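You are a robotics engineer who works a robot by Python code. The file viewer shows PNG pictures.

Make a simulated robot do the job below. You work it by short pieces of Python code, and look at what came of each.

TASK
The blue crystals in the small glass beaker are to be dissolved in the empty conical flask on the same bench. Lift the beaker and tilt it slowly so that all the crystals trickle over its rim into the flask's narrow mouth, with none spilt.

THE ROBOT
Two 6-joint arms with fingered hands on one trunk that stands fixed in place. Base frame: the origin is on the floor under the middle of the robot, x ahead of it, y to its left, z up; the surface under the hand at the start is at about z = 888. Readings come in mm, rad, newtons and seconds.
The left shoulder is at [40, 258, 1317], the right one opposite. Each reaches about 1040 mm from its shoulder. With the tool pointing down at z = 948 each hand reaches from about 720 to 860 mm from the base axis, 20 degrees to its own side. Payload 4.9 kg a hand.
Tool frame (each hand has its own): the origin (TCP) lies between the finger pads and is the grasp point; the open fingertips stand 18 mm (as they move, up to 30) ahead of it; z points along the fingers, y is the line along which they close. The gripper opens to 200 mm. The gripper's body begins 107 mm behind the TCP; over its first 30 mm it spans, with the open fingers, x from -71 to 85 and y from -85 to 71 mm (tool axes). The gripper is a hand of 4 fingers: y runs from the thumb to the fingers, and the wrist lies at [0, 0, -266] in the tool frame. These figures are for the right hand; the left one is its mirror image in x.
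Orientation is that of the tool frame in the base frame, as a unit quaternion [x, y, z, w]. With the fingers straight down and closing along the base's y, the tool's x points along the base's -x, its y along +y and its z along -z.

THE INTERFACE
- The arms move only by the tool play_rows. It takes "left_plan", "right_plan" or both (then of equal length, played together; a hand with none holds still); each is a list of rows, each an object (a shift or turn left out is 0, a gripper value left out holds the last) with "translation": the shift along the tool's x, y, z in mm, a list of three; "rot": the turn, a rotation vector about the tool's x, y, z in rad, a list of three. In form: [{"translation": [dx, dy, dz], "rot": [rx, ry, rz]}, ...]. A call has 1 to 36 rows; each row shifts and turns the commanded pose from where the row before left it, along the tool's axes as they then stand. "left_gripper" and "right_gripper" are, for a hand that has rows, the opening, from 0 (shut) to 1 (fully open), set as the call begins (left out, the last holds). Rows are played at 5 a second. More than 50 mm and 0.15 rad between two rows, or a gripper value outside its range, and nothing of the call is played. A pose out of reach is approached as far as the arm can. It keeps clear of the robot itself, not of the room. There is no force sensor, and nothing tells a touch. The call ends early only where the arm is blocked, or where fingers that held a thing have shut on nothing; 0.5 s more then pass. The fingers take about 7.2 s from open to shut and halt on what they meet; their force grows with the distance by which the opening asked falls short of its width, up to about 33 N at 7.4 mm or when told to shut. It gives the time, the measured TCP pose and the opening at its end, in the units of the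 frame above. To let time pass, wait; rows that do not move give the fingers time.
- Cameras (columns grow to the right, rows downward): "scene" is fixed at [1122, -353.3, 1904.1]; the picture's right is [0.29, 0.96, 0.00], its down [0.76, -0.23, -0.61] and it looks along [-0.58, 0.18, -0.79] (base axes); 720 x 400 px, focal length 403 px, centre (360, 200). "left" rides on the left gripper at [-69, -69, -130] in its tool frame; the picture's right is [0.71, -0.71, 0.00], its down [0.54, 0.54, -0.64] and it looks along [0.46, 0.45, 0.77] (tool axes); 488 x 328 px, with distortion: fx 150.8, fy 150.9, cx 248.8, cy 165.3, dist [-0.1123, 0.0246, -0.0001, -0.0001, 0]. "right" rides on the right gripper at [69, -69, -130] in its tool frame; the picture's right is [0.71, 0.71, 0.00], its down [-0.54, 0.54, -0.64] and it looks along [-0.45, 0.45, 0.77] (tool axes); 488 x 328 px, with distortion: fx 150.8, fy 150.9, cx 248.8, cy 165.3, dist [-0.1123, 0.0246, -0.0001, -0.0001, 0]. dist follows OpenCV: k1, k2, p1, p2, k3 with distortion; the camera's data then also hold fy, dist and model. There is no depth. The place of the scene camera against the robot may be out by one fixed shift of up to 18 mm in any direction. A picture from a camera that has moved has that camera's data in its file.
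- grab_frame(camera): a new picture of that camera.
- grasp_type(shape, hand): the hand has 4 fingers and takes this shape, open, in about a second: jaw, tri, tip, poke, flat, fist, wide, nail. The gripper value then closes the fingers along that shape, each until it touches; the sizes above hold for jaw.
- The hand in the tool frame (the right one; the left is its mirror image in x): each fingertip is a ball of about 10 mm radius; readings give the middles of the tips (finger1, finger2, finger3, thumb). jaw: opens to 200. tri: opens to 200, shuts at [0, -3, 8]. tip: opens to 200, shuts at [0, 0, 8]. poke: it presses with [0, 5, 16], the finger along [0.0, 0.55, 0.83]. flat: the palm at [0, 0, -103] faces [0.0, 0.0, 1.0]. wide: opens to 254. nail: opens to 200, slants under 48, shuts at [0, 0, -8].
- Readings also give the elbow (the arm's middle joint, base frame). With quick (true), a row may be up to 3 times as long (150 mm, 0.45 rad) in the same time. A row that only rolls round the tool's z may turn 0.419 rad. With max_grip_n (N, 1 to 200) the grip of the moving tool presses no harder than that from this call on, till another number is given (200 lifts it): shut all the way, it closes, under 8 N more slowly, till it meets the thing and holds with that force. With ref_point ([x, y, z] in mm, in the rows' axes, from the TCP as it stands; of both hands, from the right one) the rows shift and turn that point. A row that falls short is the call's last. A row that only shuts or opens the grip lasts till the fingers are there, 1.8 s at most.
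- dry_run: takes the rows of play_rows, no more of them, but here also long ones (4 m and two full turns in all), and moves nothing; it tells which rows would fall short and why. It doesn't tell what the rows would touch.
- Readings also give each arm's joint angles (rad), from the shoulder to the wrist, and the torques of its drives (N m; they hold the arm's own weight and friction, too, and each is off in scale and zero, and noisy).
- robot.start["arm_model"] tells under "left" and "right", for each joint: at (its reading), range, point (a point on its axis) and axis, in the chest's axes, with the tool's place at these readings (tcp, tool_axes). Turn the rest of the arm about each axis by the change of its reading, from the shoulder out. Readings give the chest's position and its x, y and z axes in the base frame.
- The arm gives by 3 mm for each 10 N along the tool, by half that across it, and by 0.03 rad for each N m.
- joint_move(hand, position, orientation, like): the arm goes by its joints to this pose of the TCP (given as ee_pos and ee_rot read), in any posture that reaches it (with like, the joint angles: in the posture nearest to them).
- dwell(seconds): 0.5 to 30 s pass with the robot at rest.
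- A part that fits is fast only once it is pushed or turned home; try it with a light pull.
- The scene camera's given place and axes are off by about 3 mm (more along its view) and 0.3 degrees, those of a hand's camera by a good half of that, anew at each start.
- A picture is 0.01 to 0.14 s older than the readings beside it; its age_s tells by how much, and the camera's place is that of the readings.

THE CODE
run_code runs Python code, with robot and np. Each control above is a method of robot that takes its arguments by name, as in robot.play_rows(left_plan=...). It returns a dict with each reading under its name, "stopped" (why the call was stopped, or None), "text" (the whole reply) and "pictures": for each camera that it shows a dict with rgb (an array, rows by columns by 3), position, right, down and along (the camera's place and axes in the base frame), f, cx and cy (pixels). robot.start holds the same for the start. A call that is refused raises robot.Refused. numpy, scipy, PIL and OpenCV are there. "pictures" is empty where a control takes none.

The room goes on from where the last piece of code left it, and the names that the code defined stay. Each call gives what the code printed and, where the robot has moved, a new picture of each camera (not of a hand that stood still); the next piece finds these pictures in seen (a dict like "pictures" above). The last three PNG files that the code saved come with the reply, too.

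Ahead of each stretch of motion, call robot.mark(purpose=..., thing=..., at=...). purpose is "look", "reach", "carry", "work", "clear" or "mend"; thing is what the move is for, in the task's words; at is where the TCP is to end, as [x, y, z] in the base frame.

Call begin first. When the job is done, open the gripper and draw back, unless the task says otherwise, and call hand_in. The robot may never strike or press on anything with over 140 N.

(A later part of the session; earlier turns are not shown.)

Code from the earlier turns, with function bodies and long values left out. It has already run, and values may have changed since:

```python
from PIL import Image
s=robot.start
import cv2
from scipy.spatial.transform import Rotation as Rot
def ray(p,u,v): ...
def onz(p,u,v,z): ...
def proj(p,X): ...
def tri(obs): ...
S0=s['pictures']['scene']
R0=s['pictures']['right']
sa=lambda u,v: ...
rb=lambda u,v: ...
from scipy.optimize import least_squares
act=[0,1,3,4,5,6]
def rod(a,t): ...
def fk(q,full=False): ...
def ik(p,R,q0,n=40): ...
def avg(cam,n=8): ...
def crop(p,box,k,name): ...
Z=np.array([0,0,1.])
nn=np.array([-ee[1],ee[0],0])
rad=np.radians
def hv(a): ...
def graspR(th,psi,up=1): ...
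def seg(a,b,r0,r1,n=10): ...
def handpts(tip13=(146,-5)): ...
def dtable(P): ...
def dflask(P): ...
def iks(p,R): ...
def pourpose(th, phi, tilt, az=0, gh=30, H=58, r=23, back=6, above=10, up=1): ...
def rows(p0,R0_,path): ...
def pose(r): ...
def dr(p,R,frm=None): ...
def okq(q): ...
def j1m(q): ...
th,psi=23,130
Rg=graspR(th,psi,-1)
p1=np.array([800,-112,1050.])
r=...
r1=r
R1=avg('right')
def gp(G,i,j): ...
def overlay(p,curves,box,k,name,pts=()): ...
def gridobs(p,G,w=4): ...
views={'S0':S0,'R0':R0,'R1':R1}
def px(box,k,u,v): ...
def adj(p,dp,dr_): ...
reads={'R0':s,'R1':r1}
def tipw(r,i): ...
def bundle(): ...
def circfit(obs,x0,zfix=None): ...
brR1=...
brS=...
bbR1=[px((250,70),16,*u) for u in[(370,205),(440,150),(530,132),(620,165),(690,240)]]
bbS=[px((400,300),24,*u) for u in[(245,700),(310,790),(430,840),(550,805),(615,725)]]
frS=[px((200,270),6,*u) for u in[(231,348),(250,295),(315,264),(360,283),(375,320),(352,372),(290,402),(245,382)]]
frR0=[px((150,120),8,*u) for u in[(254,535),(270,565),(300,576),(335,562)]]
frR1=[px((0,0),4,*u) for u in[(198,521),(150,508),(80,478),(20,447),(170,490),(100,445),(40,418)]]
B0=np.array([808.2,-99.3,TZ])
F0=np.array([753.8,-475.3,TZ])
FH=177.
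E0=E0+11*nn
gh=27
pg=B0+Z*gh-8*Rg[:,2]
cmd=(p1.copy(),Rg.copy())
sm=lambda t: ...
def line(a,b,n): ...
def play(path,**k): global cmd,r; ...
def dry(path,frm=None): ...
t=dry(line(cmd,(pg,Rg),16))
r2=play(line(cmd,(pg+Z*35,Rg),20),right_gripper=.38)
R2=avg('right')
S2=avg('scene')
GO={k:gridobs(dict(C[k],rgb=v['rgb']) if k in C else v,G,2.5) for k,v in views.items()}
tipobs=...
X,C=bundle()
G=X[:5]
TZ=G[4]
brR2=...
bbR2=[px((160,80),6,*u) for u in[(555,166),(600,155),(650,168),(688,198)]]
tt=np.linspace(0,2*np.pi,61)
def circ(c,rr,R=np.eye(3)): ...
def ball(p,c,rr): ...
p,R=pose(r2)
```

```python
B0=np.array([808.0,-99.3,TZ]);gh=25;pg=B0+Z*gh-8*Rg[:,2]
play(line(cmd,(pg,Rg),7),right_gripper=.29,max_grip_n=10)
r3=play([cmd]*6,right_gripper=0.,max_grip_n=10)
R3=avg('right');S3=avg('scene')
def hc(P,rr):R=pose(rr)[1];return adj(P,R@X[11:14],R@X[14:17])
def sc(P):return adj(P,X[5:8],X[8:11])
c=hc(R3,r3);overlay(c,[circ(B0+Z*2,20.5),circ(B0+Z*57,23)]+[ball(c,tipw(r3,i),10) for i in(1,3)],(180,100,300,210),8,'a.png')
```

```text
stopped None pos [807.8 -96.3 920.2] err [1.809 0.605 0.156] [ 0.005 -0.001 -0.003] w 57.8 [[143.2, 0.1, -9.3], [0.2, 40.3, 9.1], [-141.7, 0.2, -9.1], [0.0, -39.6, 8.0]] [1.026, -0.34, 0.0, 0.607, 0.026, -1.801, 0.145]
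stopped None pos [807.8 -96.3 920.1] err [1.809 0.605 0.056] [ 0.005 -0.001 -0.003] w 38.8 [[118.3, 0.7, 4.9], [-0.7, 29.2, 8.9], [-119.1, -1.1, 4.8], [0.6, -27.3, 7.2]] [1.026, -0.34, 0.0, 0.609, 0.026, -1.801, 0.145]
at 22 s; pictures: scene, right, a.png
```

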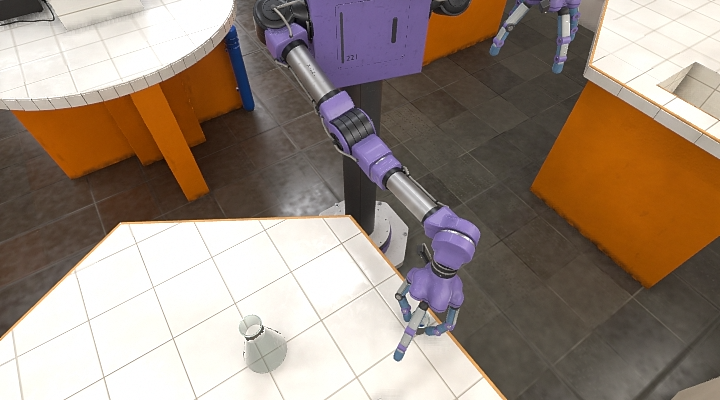

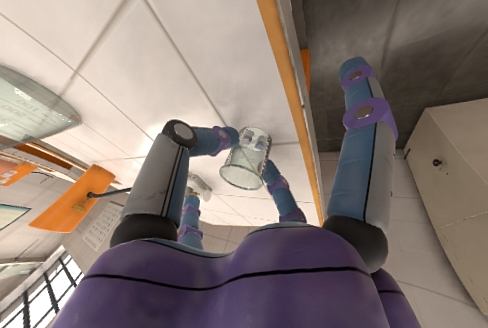

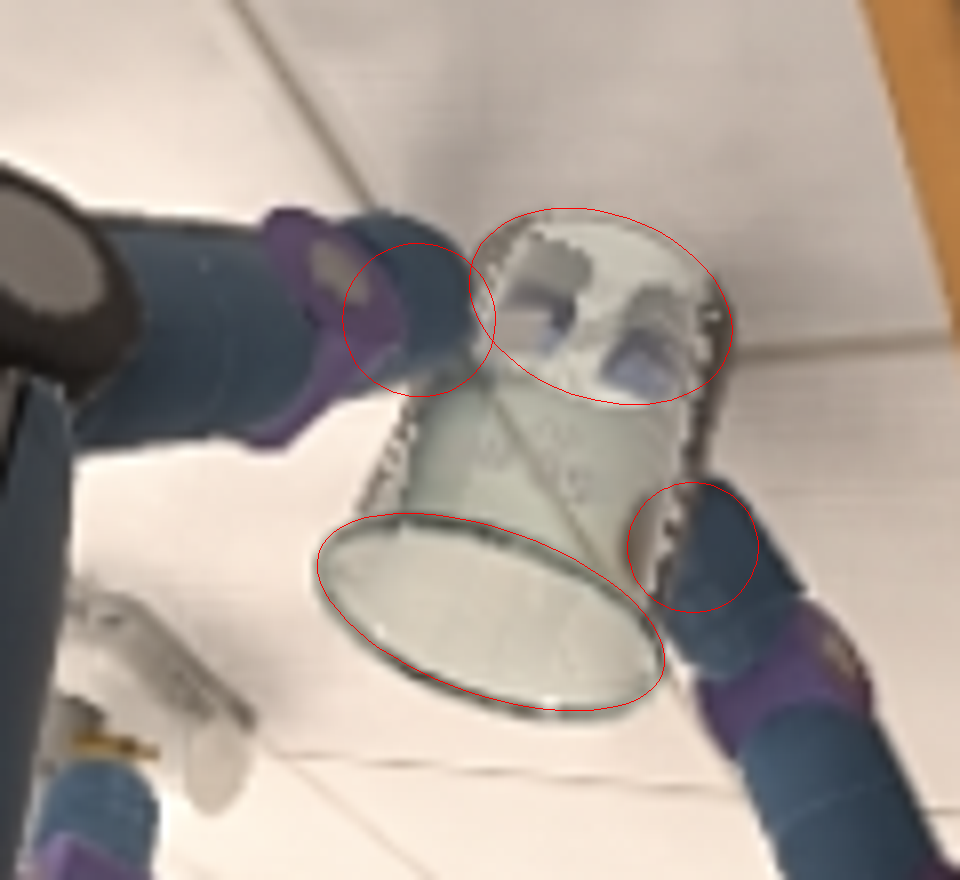

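```python
g=robot.grab_frame(camera='right');print(g['text'])
crop(g['pictures']['right'],(0,0,488,328),3,'a.png');crop(S3,(360,250,490,370),8,'b.png')
```

```text
taken
at 22 s; pictures: a.png, b.png
```

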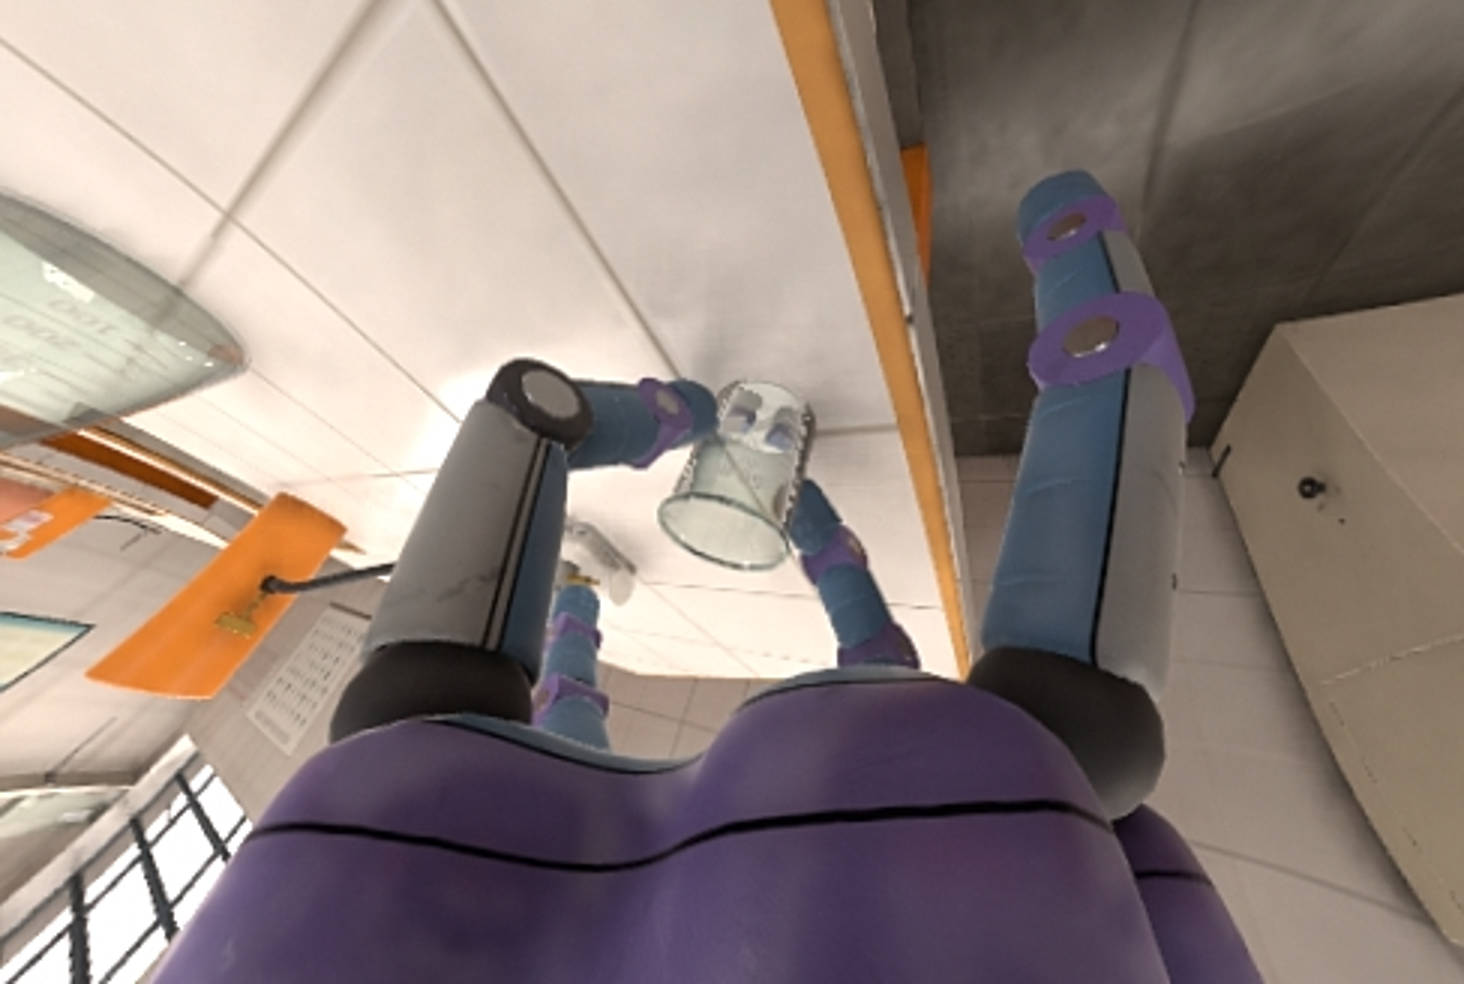

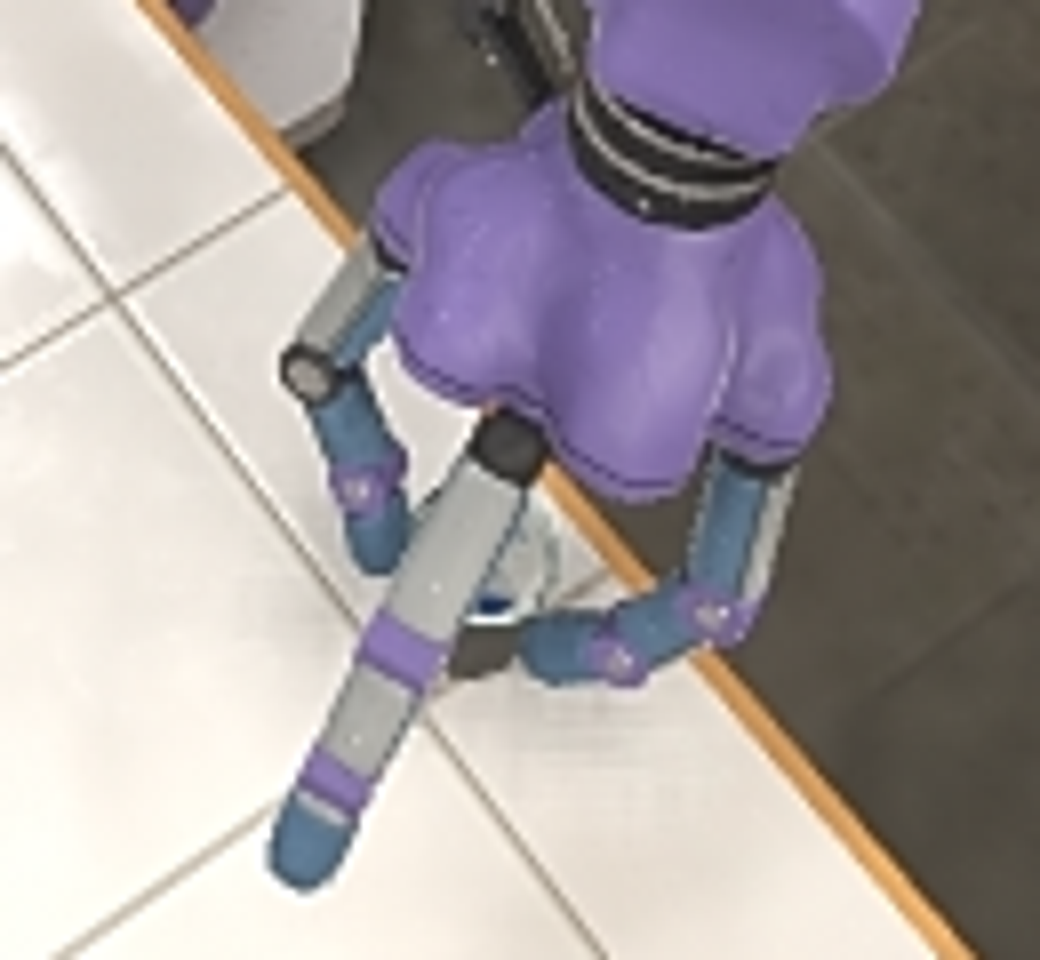

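```python
def handpts2():
    L=[]
    for sg in(1,-1):
        L+=[seg([sg*55,0,-105],[sg*97,0,-65],15,15,8),seg([sg*97,0,-65],[sg*113,0,-26],15,13,8),seg([sg*113,0,-26],[sg*119,0,5],13,11,6)]
    for sg in(1,-1):
        L+=[seg([0,sg*55,-105],[0,sg*67,-46],15,15,8),seg([0,sg*67,-46],[0,sg*50,-10],15,13,8),seg([0,sg*50,-10],[0,sg*30,9],13,11,6)]
    for a in range(0,360,45):
        L.append(seg(hv(a)*48+[0,0,-125],hv(a)*40+[0,0,-145],23,23,2))
    L+=[seg([0,0,-180],[0,0,-266],40,60,4),np.array([[69,-69,-130,25]])]
    return np.vstack(L)
HP=handpts2();prof=np.array([[52,0],[54,20],[23,135],[23,170],[25.5,177],[0,177]],float)
pG,RG3=pose(r3)
def held(phi):
    Rb=rod(Z,rad(psi-180-phi));return Rb.T@(pG-B0),Rb.T@RG3     # tool in the beaker's frame
LIP=np.array([23,0,57.])
def frombeaker(lip,az,tilt,hb):
    Rb=rod(Z,rad(az))@rod(np.array([0,1.,0]),rad(tilt));return lip+Rb@(hb[0]-LIP),Rb@hb[1]
def pp(tilt,az,hb,above=8,back=7):return frombeaker(F0+Z*(FH+above)-back*hv(az),az,tilt,hb)
for phi in(-30,-35,-40,-45,-50):
    o=[]
    for tilt in(75,90,105,120,130,140):
        p,R=pp(tilt,100,held(phi));P=HP[:,:3]@R.T+p;c=dflask(P)-HP[:,3]
        o.append('%3.0f/%3.0f/%3.0f t%3.0f'%(c[:44].min(),c[44:88].min(),c[88:].min(),(P[:,2]-TZ-HP[:,3]).min()))
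    print(phi,' | '.join(o))
for az in(70,80,90,100,110,120):
    q=np.array([.8,.2,0,1,-.1,-1.7,-1.5]);print('az',az)
    for tilt in range(20,141,5):
        q,e=ik(*pp(tilt,az,held(-42)),q)
        if tilt in(20,50,80,110,125,140):print('  ',tilt,q[act].round(2),'%.3f m%.2f'%(e,j1m(q)),'elbow',fk(q,True)[2][2].round())
```

```text
-30  21/ 12/ 68 t109 |  13/ 14/ 62 t102 |   7/ 16/ 58 t100 |   0/ 18/ 56 t101 |  -5/ 19/ 47 t 70 | -11/ 19/ 33 t 29
-35  29/  9/ 66 t113 |  22/ 12/ 61 t107 |  15/ 14/ 58 t105 |   7/ 15/ 55 t105 |   1/ 16/ 45 t 67 |  -6/ 17/ 32 t 26
-40  37/  7/ 65 t119 |  30/  9/ 60 t113 |  23/ 11/ 57 t110 |  14/ 13/ 53 t104 |   7/ 14/ 42 t 62 |  -1/ 14/ 29 t 22
-45  39/  5/ 63 t125 |  37/  7/ 58 t119 |  29/  9/ 56 t116 |  20/ 10/ 51 t 99 |  13/ 11/ 39 t 57 |   4/ 12/ 25 t 18
-50  41/  4/ 62 t132 |  39/  5/ 57 t126 |  35/  6/ 55 t123 |  25/  8/ 48 t 93 |  18/  9/ 36 t 52 |   8/ 10/ 22 t 14
az 70
   20 [ 0.91  0.41  1.2   1.11 -2.39 -1.41] 0.000 m0.73 elbow [ 330. -406. 1131.]
   50 [ 0.95  0.18  1.12  0.38 -2.38 -1.62] 0.000 m0.51 elbow [ 357. -324. 1129.]
   80 [ 0.95  0.02  0.92 -0.37 -2.16 -1.8 ] 0.000 m0.36 elbow [ 362. -265. 1126.]
   110 [ 1.   -0.04  0.53 -0.92 -2.09 -1.71] 0.000 m0.31 elbow [ 371. -244. 1142.]
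   125 [ 1.01 -0.03  0.35 -1.12 -2.15 -1.61] 0.034 m0.32 elbow [ 373. -246. 1146.]
   140 [ 1.02 -0.01  0.2  -1.31 -2.23 -1.54] 0.153 m0.34 elbow [ 375. -255. 1148.]
az 80
   20 [ 0.92  0.43  1.17  1.13 -2.35 -1.61] 0.000 m0.76 elbow [ 330. -412. 1136.]
   50 [ 0.89  0.2   1.22  0.39 -2.29 -1.83] 0.000 m0.53 elbow [ 345. -333. 1113.]
   80 [ 0.83  0.03  1.13 -0.41 -2.   -2.06] 0.000 m0.34 elbow [ 337. -268. 1089.]
   110 [ 0.78 -0.04  0.91 -1.06 -1.82 -2.01] 0.000 m0.26 elbow [ 326. -243. 1075.]
   125 [ 0.79 -0.03  0.74 -1.32 -1.83 -1.89] 0.000 m0.27 elbow [ 328. -246. 1077.]
   140 [ 0.85 -0.    0.48 -1.51 -1.94 -1.71] 0.000 m0.31 elbow [ 342. -256. 1095.]
az 90
   20 [ 0.94  0.44  1.13  1.15 -2.31 -1.81] 0.000 m0.77 elbow [ 332. -416. 1143.]
   50 [ 0.85  0.24  1.3   0.44 -2.21 -2.02] 0.000 m0.55 elbow [ 333. -346. 1101.]
   80 [ 0.73  0.05  1.31 -0.4  -1.85 -2.27] 0.000 m0.33 elbow [ 313. -276. 1060.]
   110 [ 0.63 -0.03  1.16 -1.12 -1.57 -2.21] 0.000 m0.23 elbow [ 287. -247. 1036.]
   125 [ 0.62 -0.02  1.02 -1.42 -1.55 -2.07] 0.000 m0.23 elbow [ 283. -249. 1032.]
   140 [ 0.64  0.01  0.84 -1.67 -1.62 -1.88] 0.000 m0.27 elbow [ 289. -261. 1037.]
az 100
   20 [ 0.97  0.45  1.07  1.17 -2.28 -2.01] 0.000 m0.79 elbow [ 336. -419. 1152.]
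   50 [ 0.81  0.28  1.36  0.51 -2.14 -2.21] 0.000 m0.58 elbow [ 322. -360. 1093.]
   80 [ 0.64  0.09  1.45 -0.32 -1.73 -2.47] 0.000 m0.35 elbow [ 289. -291. 1039.]
   110 [ 0.52 -0.    1.35 -1.1  -1.35 -2.38] 0.000 m0.22 elbow [ 253. -257. 1008.]
   125 [ 0.49  0.    1.23 -1.46 -1.3  -2.18] 0.000 m0.22 elbow [ 245. -259. 1003.]
   140 [ 0.51  0.04  1.05 -1.76 -1.37 -1.93] 0.000 m0.25 elbow [ 250. -271. 1007.]
az 110
   20 [ 1.    0.45  1.    1.19 -2.26 -2.21] 0.000 m0.80 elbow [ 341. -420. 1164.]
   50 [ 0.78  0.32  1.4   0.59 -2.07 -2.38] 0.000 m0.62 elbow [ 312. -377. 1088.]
   80 [ 0.57  0.15  1.56 -0.19 -1.62 -2.64] 0.000 m0.39 elbow [ 268. -313. 1024.]
   110 [ 0.42  0.05  1.5  -1.03 -1.15 -2.53] 0.000 m0.24 elbow [ 221. -276.  989.]
   125 [ 0.39  0.05  1.38 -1.46 -1.07 -2.26] 0.000 m0.23 elbow [ 211. -277.  984.]
   140 [ 0.4   0.08  1.2  -1.83 -1.15 -1.93] 0.000 m0.26 elbow [ 216. -287.  987.]
az 120
   20 [ 1.05  0.44  0.92  1.2  -2.24 -2.41] 0.000 m0.80 elbow [ 348. -419. 1177.]
   50 [ 0.76  0.37  1.42  0.7  -2.   -2.55] 0.000 m0.66 elbow [ 303. -394. 1087.]
   80 [ 0.51  0.23  1.65 -0.03 -1.52 -2.78] 0.000 m0.45 elbow [ 247. -344. 1016.]
   110 [ 0.33  0.13  1.61 -0.89 -0.98 -2.66] 0.000 m0.28 elbow [ 192. -306.  978.]
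   125 [ 0.3   0.12  1.49 -1.42 -0.86 -2.31] 0.000 m0.26 elbow [ 181. -303.  973.]
   140 [ 0.32  0.14  1.31 -1.9  -0.96 -1.87] 0.000 m0.29 elbow [ 187. -309.  976.]
at 22 s; pictures: none, as the robot has not moved
```

```python
phi,az=-44,92;hb=held(phi);az0=psi-180-phi
pe=pp(40,az,hb,above=75,back=0)
robot.mark(purpose='carry',thing='small glass beaker',at=pe[0].tolist())
path=line(cmd,(cmd[0]+[-3,-12,85],cmd[1]),10);t=dry(path);print(t);assert 'every' in t
r4=play(path);R4=avg('right')
def beakerc(rr):
    p,R=pose(rr);Rb=R@hb[1].T;o=p-Rb@hb[0];return [circ(o+Rb[:,2]*2,20.5,Rb),circ(o+Rb[:,2]*57,23,Rb)]
overlay(hc(R4,r4),beakerc(r4),(180,100,300,210),8,'a.png')
```

```text
every row is in reach
stopped None pos [ 802.8 -108.5 1006.2] err [-0.191  0.405  1.156] [-0.001 -0.    -0.002] w 38.4 [[122.9, -0.5, 1.8], [-0.7, 29.2, 8.9], [-122.6, 0.4, 2.8], [0.6, -27.3, 7.2]] [1.042, -0.347, 0.0, 0.794, 0.148, -2.058, 0.176]
at 24 s; pictures: scene, right, a.png
```

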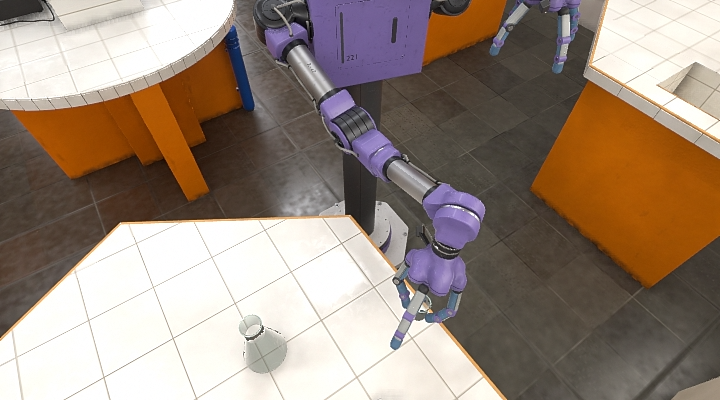

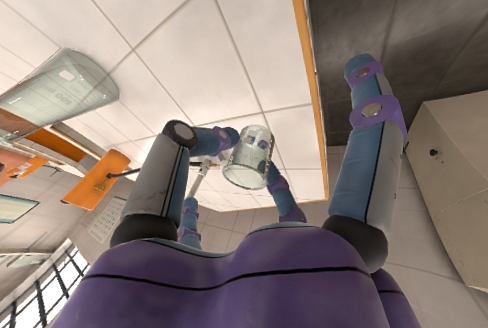

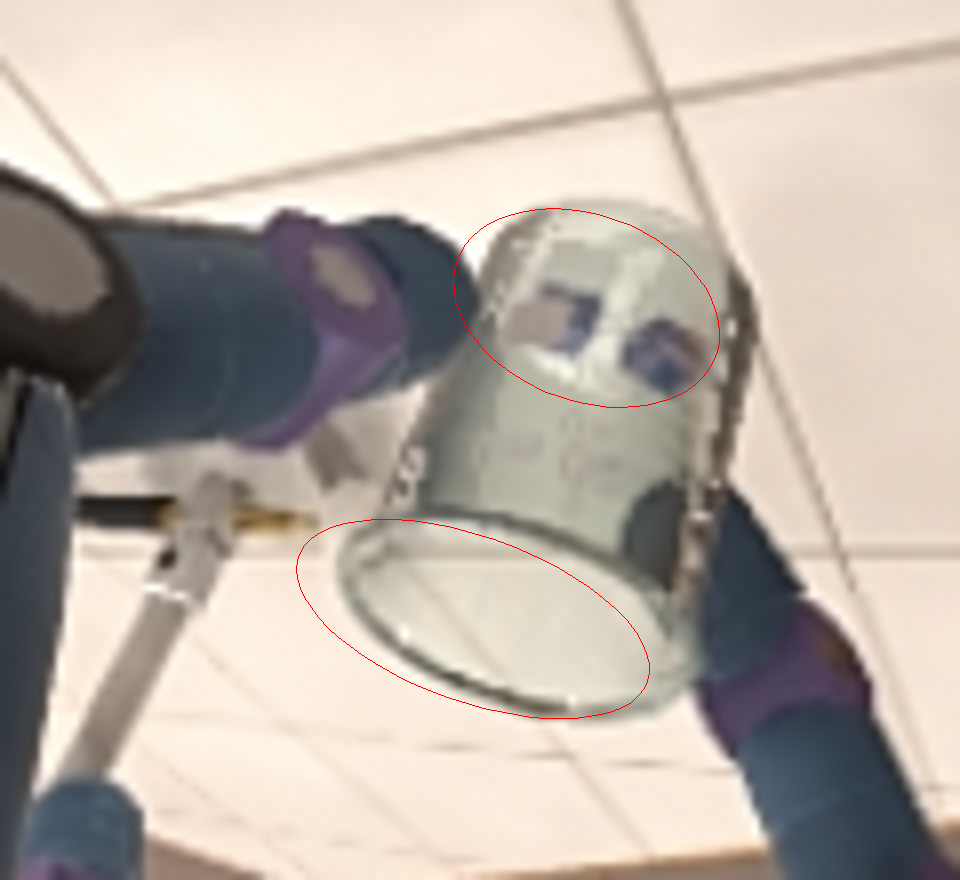

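```python
a1=robot.grab_frame(camera='right')['pictures']['right']
def sheet(L,box,k,name,cols=2):
    w,h=(box[2]-box[0])*k,(box[3]-box[1])*k;im=Image.new('RGB',(w*cols,h*((len(L)+cols-1)//cols)))
    for i,p in enumerate(L):im.paste(Image.fromarray(p['rgb']).crop(box).resize((w,h),Image.BICUBIC),(i%cols*w,i//cols*h))
    im.save(name)
sheet([R3,g['pictures']['right'],R4,a1],(205,115,295,200),7,'a.png')
for rr,P in((s,R0),(r1,R1),(r2,R2),(r3,R3),(r4,R4)):
    p,R=pose(rr);print(R.T@(P['position']-p),R.T@P['along'],R.T@P['right'],fk(rr['right_joint angles'])[0]-p)
```

```text
[  68.036  -69.017 -130.988] [-0.455  0.457  0.764] [ 0.707  0.707 -0.002] [0.452 0.43  0.334]
[  68.965  -69.973 -129.186] [-0.456  0.454  0.766] [0.706 0.708 0.001] [-0.163 -1.148 -0.778]
[  68.625  -68.341 -130.898] [-0.455  0.453  0.767] [0.707 0.707 0.002] [ 0.702 -0.04   0.058]
[  69.322  -70.66  -130.897] [-0.456  0.453  0.766] [0.707 0.708 0.002] [-0.672 -0.698  0.62 ]
[  69.837  -68.735 -128.581] [-0.454  0.455  0.766] [ 0.708  0.706 -0.   ] [ 0.05  -0.317 -0.784]
at 24 s; pictures: a.png
```

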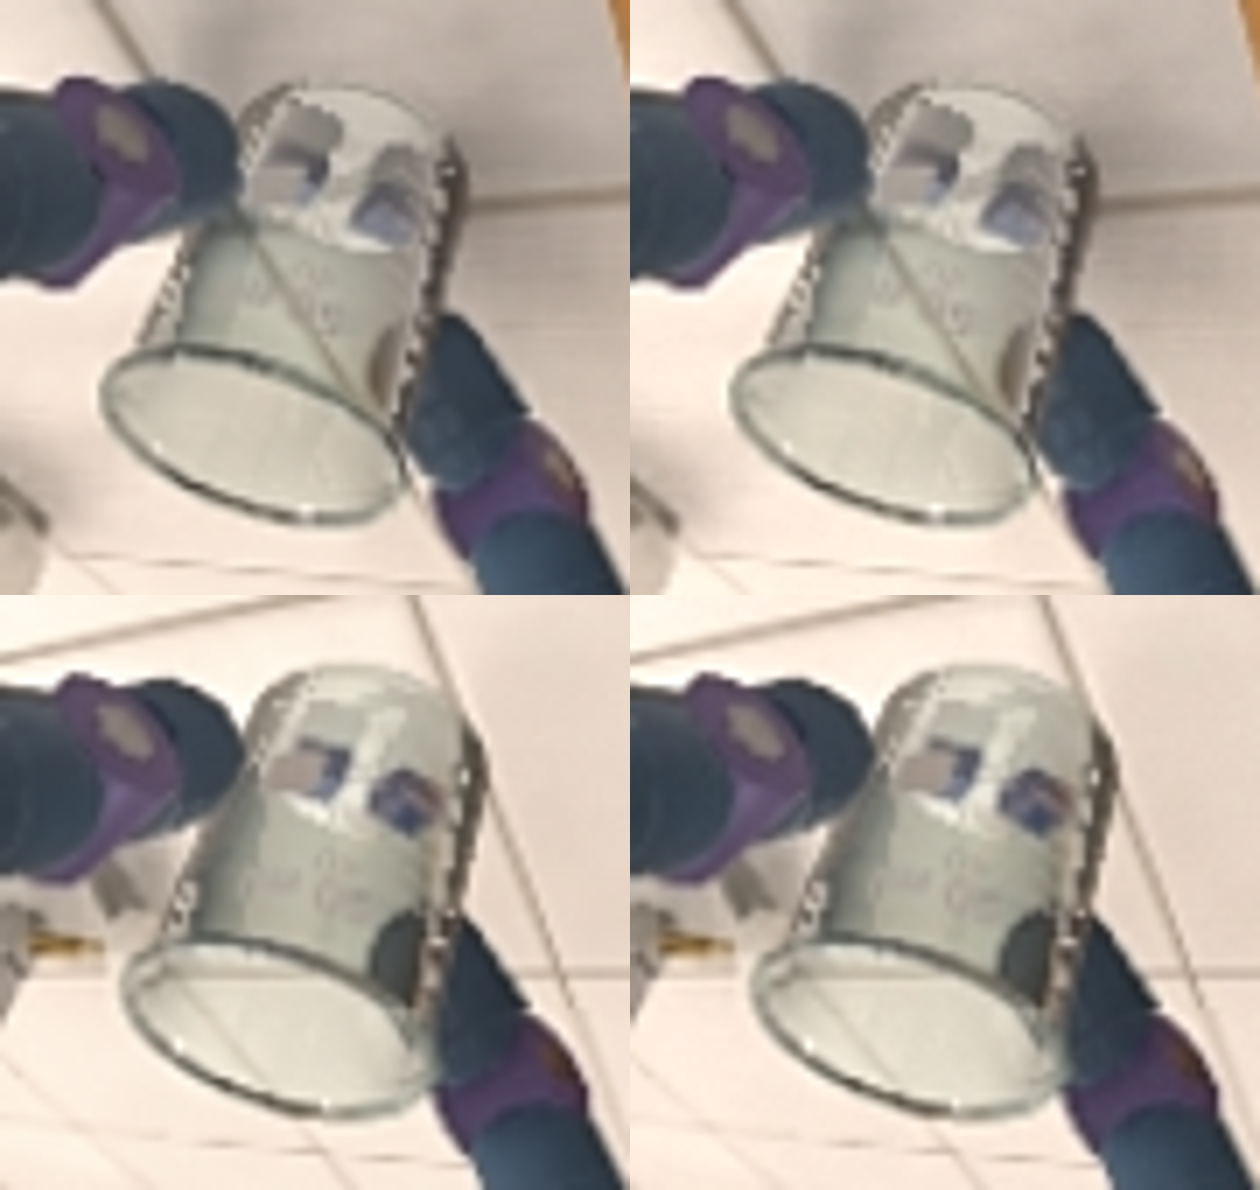

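```python
r5=robot.dwell(seconds=.5);print(r5['time'],r4['time'],r3['time'],r5['right_grip_width'],r5['right_fingertips']);R5=avg('right')
sheet([R4,R5],(205,115,295,200),7,'a.png')
def shift(A,B,box):
    a=cv2.cvtColor(A['rgb'],cv2.COLOR_RGB2GRAY).astype(np.float32);b=cv2.cvtColor(B['rgb'],cv2.COLOR_RGB2GRAY).astype(np.float32)
    W=np.array([[1,0,box[0]],[0,1,box[1]]],np.float32)
    cc,W=cv2.findTransformECC(a[box[1]:box[3],box[0]:box[2]],b,W,cv2.MOTION_TRANSLATION,(3,100,1e-6),None,1);return W[:,2]-box[:2],cc
print(shift(R4,R5,(220,162,266,192)),shift(R4,R5,(240,124,276,152)))
```

```text
24.5 24.0 21.7 38.4 [[122.9, -0.5, 1.8], [-0.7, 29.2, 8.9], [-122.6, 0.4, 2.8], [0.6, -27.3, 7.2]]
(array([-0.009,  0.015]), 0.997801076300882) (array([-0.023,  0.026]), 0.9994536617986457)
at 25 s; pictures: scene, a.png
```

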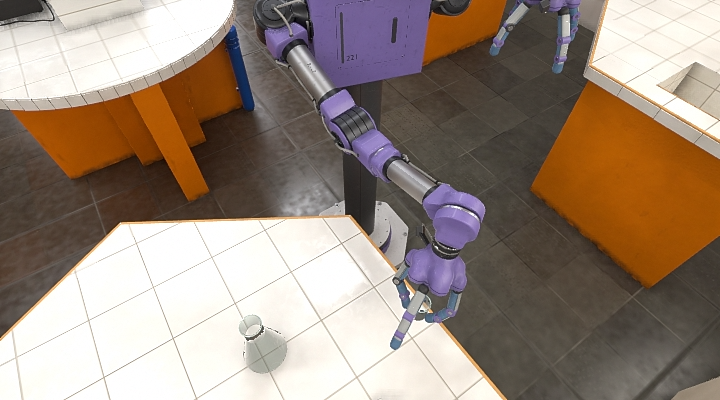

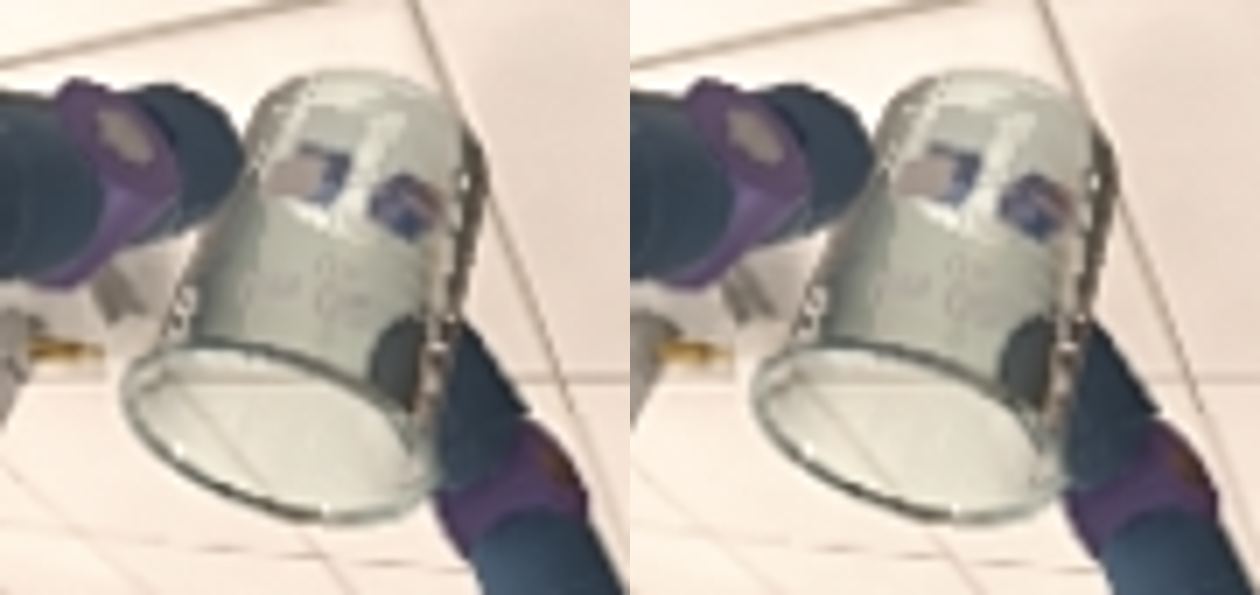

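```python
al=np.array([-.4553,.4544,.7657]);al/=np.linalg.norm(al);ri=np.array([.7071,.7071,0]);ri-=al*(ri@al);ri/=np.linalg.norm(ri)
CN=dict(R4,position=np.array([69,-69.2,-130.]),right=ri,along=al,down=np.cross(al,ri));CT=adj(CN,X[11:14],X[14:17])
def sdist(uv,u):
    i=min(np.linalg.norm(uv-u,axis=1).argmin(),len(uv)-2);d=uv[i+1]-uv[i];w=u-uv[i];return (d[0]*w[1]-d[1]*w[0])/np.linalg.norm(d)
t2=np.linspace(0,2*np.pi,1441)
def circ2(c,rr,R):return c+rr*(np.outer(np.cos(t2),R[:,0])+np.outer(np.sin(t2),R[:,1]))
def fitb(rim,base,side,o0,Rb0):
    def po(x):
        Rb=Rb0@Rot.from_rotvec([x[3],x[4],0]).as_matrix();return o0+Rb0[:,2]*25+x[:3]-Rb[:,2]*25,Rb
    def res(x):
        o,Rb=po(x);a=proj(CT,circ2(o+57*Rb[:,2],23,Rb));b=proj(CT,circ2(o+2*Rb[:,2],20.5,Rb));e=[]
        for u in side:
            c,d=ray(CT,*u);n=np.cross(d,Rb[:,2]);e.append(abs((o-c)@n)/np.linalg.norm(n)-20.7)
        return np.r_[[sdist(a,u) for u in rim],[sdist(b,u) for u in base],e,x[:3]/8,x[3:]/.15]
    so=least_squares(res,np.zeros(5)+1e-3,x_scale=[1,1,1,.03,.03]);print(so.x,so.fun.round(1));return po(so.x)
bx=(205,115)
Rb0=hb[1].T;o0=-Rb0@hb[0]
f3=fitb([px(bx,7,*u) for u in[(102,395),(130,358),(200,351),(280,373),(350,412),(400,465),(385,508),(320,520),(240,502),(160,463)]],[px(bx,7,*u) for u in[(290,90),(335,84),(390,97),(435,127)]],[px(bx,7,*u) for u in[(140,335),(178,240),(465,205),(443,305)]],o0,Rb0)
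f4=fitb([px(bx,7,*u) for u in[(123,390),(150,352),(220,341),(300,360),(380,405),(436,465),(415,506),(340,519),(260,500),(180,459)]],[px(bx,7,*u) for u in[(275,88),(310,73),(355,68),(410,82),(455,112)]],[px(bx,7,*u) for u in[(160,328),(200,240),(487,200),(465,305)]],o0,Rb0)
print('axis at pinch',f3[0]+25*f3[1][:,2],f4[0]+25*f4[1][:,2])
overlay(dict(CT,rgb=R4['rgb']),[circ(f4[0]+2*f4[1][:,2],20.5,f4[1]),circ(f4[0]+57*f4[1][:,2],23,f4[1])],(180,100,300,210),8,'a.png')
hb=(-f4[1].T@f4[0],f4[1].T)
BP=np.vstack([circ([0,0,z],rr) for z,rr in((0,21),(20,21),(35,21),(50,21),(57,23.5))])
def dburn(P):return np.hypot(np.linalg.norm(P[:,:2]-[980,-275],axis=1),np.clip(P[:,2]-1032,0,None))-10
def check(path,q,every=3):
    for i,(p,R) in enumerate(path):
        qn,e=ik(p,R,q);st=np.abs(qn-q).max();q=qn;P=HP[:,:3]@R.T+p;Rb=R@hb[1].T;Bw=(BP-hb[0])@Rb.T+p
        if i%every==every-1 or i==len(path)-1:print(i,p.round(),q[act].round(2),'st%.2f m%.2f flask %.0f/%.0f burner %.0f table %.0f'%(st,j1m(q),(dflask(P)-HP[:,3]).min(),dflask(Bw).min(),(dburn(P)-HP[:,3]).min(),(dtable(P)-HP[:,3]).min()),'!'*int(e>1e-3))
pe=pp(40,az,hb,above=75,back=0)
def bez(P,t):return (1-t)**3*P[0]+3*t*(1-t)**2*P[1]+3*t*t*(1-t)*P[2]+t**3*P[3]
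dR=Rot.from_matrix(pp(0,az0,hb)[1].T@cmd[1]).as_rotvec();carry=[]
for t in sm(np.arange(1,31)/30):
    carry.append((bez([cmd[0],cmd[0]+[-15,-50,130],pe[0]+[0,170,50],pe[0]],t),pp(40*t*t,az0+(az-az0)*t,hb)[1]@Rot.from_rotvec(dR*(1-t)).as_matrix()))
check(carry,np.array(r['right_joint angles']),2);print(dry(carry))
```

```text
[-0.847  2.276  0.941  0.02   0.012] [-0.1 -0.2  0.2  0.  -0.2  0.2 -0.  -0.  -0.3 -0.3 -0.6 -0.2 -0.  -0.1
  0.2  1.1 -0.2  0.9 -0.1  0.3  0.1  0.1  0.1]
[ 4.235  2.231 -1.687  0.006  0.011] [-0.2 -0.   0.4  0.1 -0.6  0.4  0.3  0.3 -0.2 -0.5  0.3 -0.1  0.  -0.1
 -0.4  0.4  0.2 -0.2  0.5  0.5  0.3 -0.2  0.   0.1]
axis at pinch [-0.215  0.477  8.717] [4.867 0.431 6.088]
1 [ 802. -111. 1010.] [ 1.03 -0.34  0.83  0.16 -2.07  0.15] st0.02 m0.01 flask 270/303 burner 112 table 66 
3 [ 801. -117. 1023.] [ 1.01 -0.34  0.9   0.19 -2.11  0.08] st0.04 m0.01 flask 269/300 burner 111 table 76 
5 [ 798. -129. 1043.] [ 0.99 -0.32  1.    0.25 -2.17 -0.02] st0.05 m0.02 flask 267/293 burner 112 table 94 
7 [ 794. -146. 1066.] [ 0.98 -0.29  1.1   0.35 -2.24 -0.14] st0.06 m0.05 flask 246/281 burner 115 table 118 
9 [ 789. -171. 1090.] [ 0.98 -0.24  1.17  0.49 -2.35 -0.26] st0.08 m0.10 flask 221/260 burner 122 table 143 
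11 [ 783. -204. 1112.] [ 1.   -0.17  1.22  0.67 -2.47 -0.36] st0.09 m0.18 flask 195/227 burner 129 table 168 
13 [ 777. -242. 1130.] [ 1.03 -0.09  1.24  0.86 -2.6  -0.46] st0.10 m0.26 flask 166/189 burner 137 table 191 
15 [ 771. -285. 1144.] [ 1.06 -0.01  1.23  1.03 -2.72 -0.57] st0.08 m0.35 flask 138/148 burner 144 table 211 
17 [ 766. -331. 1152.] [ 1.08  0.07  1.21  1.13 -2.79 -0.73] st0.09 m0.43 flask 113/109 burner 151 table 226 
19 [ 762. -376. 1154.] [ 1.09  0.13  1.2   1.13 -2.79 -0.95] st0.12 m0.49 flask 90/79 burner 158 table 236 
21 [ 759. -418. 1152.] [ 1.07  0.18  1.2   1.04 -2.72 -1.22] st0.14 m0.55 flask 77/60 burner 168 table 236 
23 [ 758. -455. 1147.] [ 1.05  0.23  1.21  0.94 -2.61 -1.48] st0.13 m0.59 flask 54/45 burner 179 table 229 
25 [ 757. -483. 1142.] [ 1.02  0.26  1.23  0.86 -2.51 -1.69] st0.09 m0.62 flask 46/39 burner 190 table 223 
27 [ 757. -501. 1137.] [ 0.99  0.29  1.25  0.8  -2.44 -1.82] st0.06 m0.64 flask 40/35 burner 198 table 217 
29 [ 757. -508. 1135.] [ 0.98  0.3   1.26  0.78 -2.41 -1.87] st0.01 m0.64 flask 38/35 burner 201 table 215 
every row is in reach
at 25 s; pictures: scene, a.png
```

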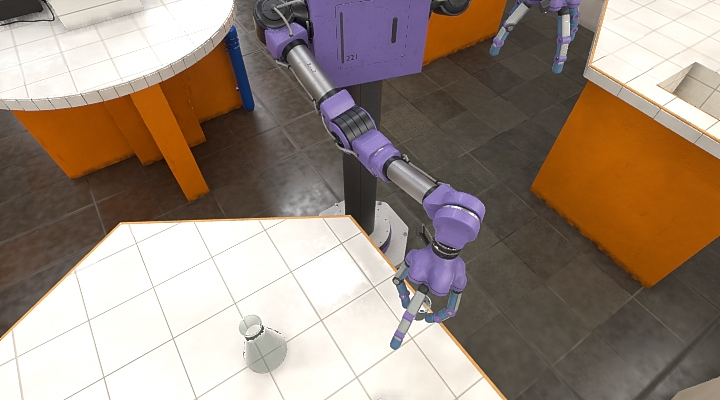

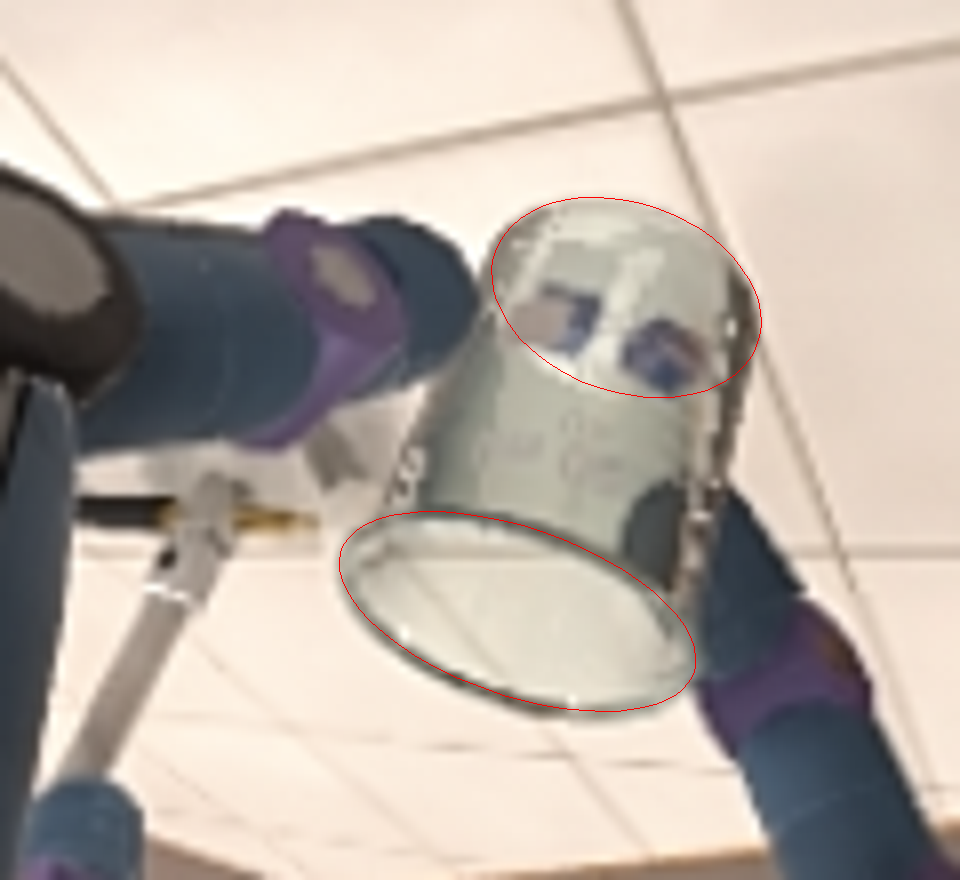

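```python
c0=cmd
def cpose(t):return bez([c0[0],c0[0]+[-15,-50,110],pe[0]+[0,170,30],pe[0]],t),pp(40*t**3,az0+(az-az0)*(t+.3*t*(1-t)),hb)[1]@Rot.from_rotvec(dR*(1-t)).as_matrix()
path=[cpose(t) for t in .3*sm(np.arange(1,12)/11)];assert 'every' in dry(path)
r6=play(path);R6=avg('right')
def showb(P,name,extra=(),box=(180,100,300,210),k=8):
    Rb=hb[1].T;o=-Rb@hb[0];overlay(dict(CT,rgb=P['rgb']),[circ(o+2*Rb[:,2],20.5,Rb),circ(o+57*Rb[:,2],23,Rb)]+list(extra),box,k,name)
showb(R6,'a.png')
carry=[cpose(t) for t in .3+.7*sm(np.arange(1,25)/24)];check(carry,np.array(r['right_joint angles']),2);print(dry(carry))
```

```text
stopped None pos [ 787.  -184.9 1086.7] err [ 0.623  0.068 -0.595] [ 0.002  0.001 -0.001] w 38.4 [[118.2, 0.1, 5.0], [-0.7, 28.0, 8.3], [-118.4, 0.3, 3.8], [0.6, -27.3, 7.2]] [0.925, -0.195, 0.0, 1.278, 0.579, -2.327, -0.449]
1 [ 786. -190. 1090.] [ 0.92 -0.18  1.29  0.61 -2.34 -0.47] st0.02 m0.15 flask 196/241 burner 123 table 142 
3 [ 783. -204. 1098.] [ 0.93 -0.15  1.31  0.69 -2.39 -0.52] st0.05 m0.19 flask 184/227 burner 126 table 150 
5 [ 780. -226. 1109.] [ 0.94 -0.09  1.33  0.82 -2.45 -0.58] st0.07 m0.25 flask 168/204 burner 130 table 162 
7 [ 775. -255. 1120.] [ 0.96 -0.02  1.34  0.97 -2.53 -0.66] st0.08 m0.32 flask 147/174 burner 136 table 176 
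9 [ 771. -291. 1130.] [ 0.99  0.06  1.32  1.12 -2.62 -0.75] st0.07 m0.41 flask 124/139 burner 143 table 190 
11 [ 766. -332. 1138.] [ 1.02  0.13  1.29  1.22 -2.68 -0.87] st0.07 m0.48 flask 103/102 burner 149 table 203 
13 [ 762. -374. 1142.] [ 1.04  0.19  1.25  1.24 -2.71 -1.04] st0.09 m0.55 flask 77/70 burner 157 table 215 
15 [ 760. -415. 1144.] [ 1.05  0.23  1.22  1.18 -2.69 -1.25] st0.11 m0.59 flask 69/54 burner 167 table 225 
17 [ 758. -452. 1142.] [ 1.04  0.26  1.22  1.05 -2.61 -1.48] st0.11 m0.62 flask 51/39 burner 178 table 225 
19 [ 757. -481. 1139.] [ 1.02  0.28  1.23  0.92 -2.52 -1.68] st0.09 m0.63 flask 44/36 burner 189 table 221 
21 [ 757. -501. 1136.] [ 0.99  0.29  1.25  0.82 -2.44 -1.82] st0.06 m0.64 flask 40/34 burner 198 table 217 
23 [ 757. -508. 1135.] [ 0.98  0.3   1.26  0.78 -2.41 -1.87] st0.01 m0.64 flask 38/35 burner 201 table 215 
every row is in reach
at 27 s; pictures: scene, right, a.png
```

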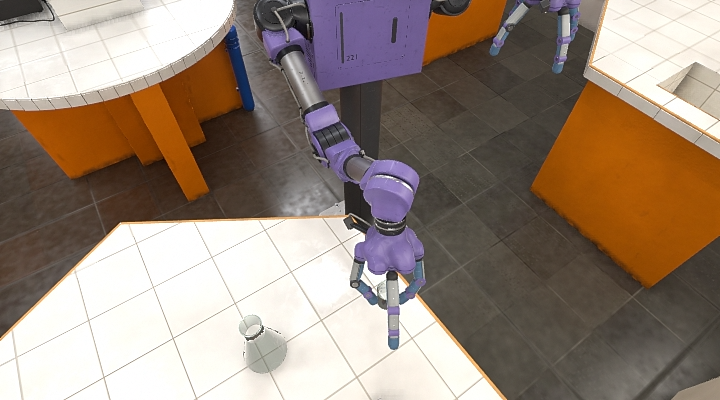

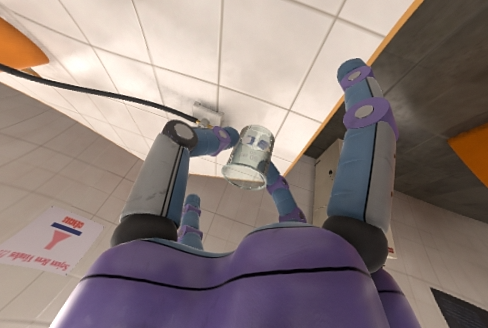

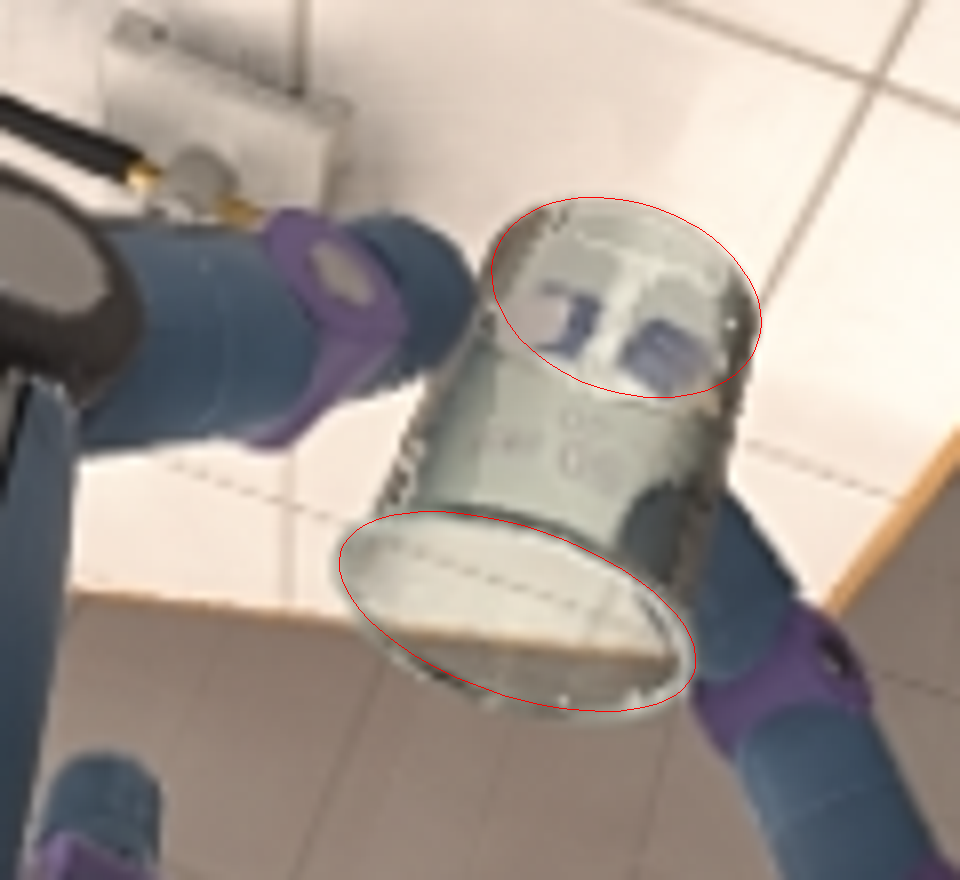

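```python
r7=play(carry);R7=avg('right');S7=avg('scene')
def totool(rr,W):p,R=pose(rr);return (W-p)@R
showb(R7,'a.png',[totool(r7,circ(F0+Z*FH,25))],box=(170,60,320,210),k=7)
overlay(sc(S7),beakerc(r7)+[circ(F0+Z*FH,25)],(180,240,340,390),6,'b.png')
```

```text
stopped None pos [ 756.5 -506.7 1135.1] err [-0.201  1.013  0.098] [-0.003 -0.003 -0.001] w 37.3 [[122.9, 0.4, 2.8], [-0.1, 28.8, 8.2], [-123.0, 0.2, 2.9], [-0.3, -26.5, 7.5]] [0.983, 0.298, 0.0, 1.26, 0.78, -2.409, -1.869]
at 32 s; pictures: scene, right, a.png, b.png
```

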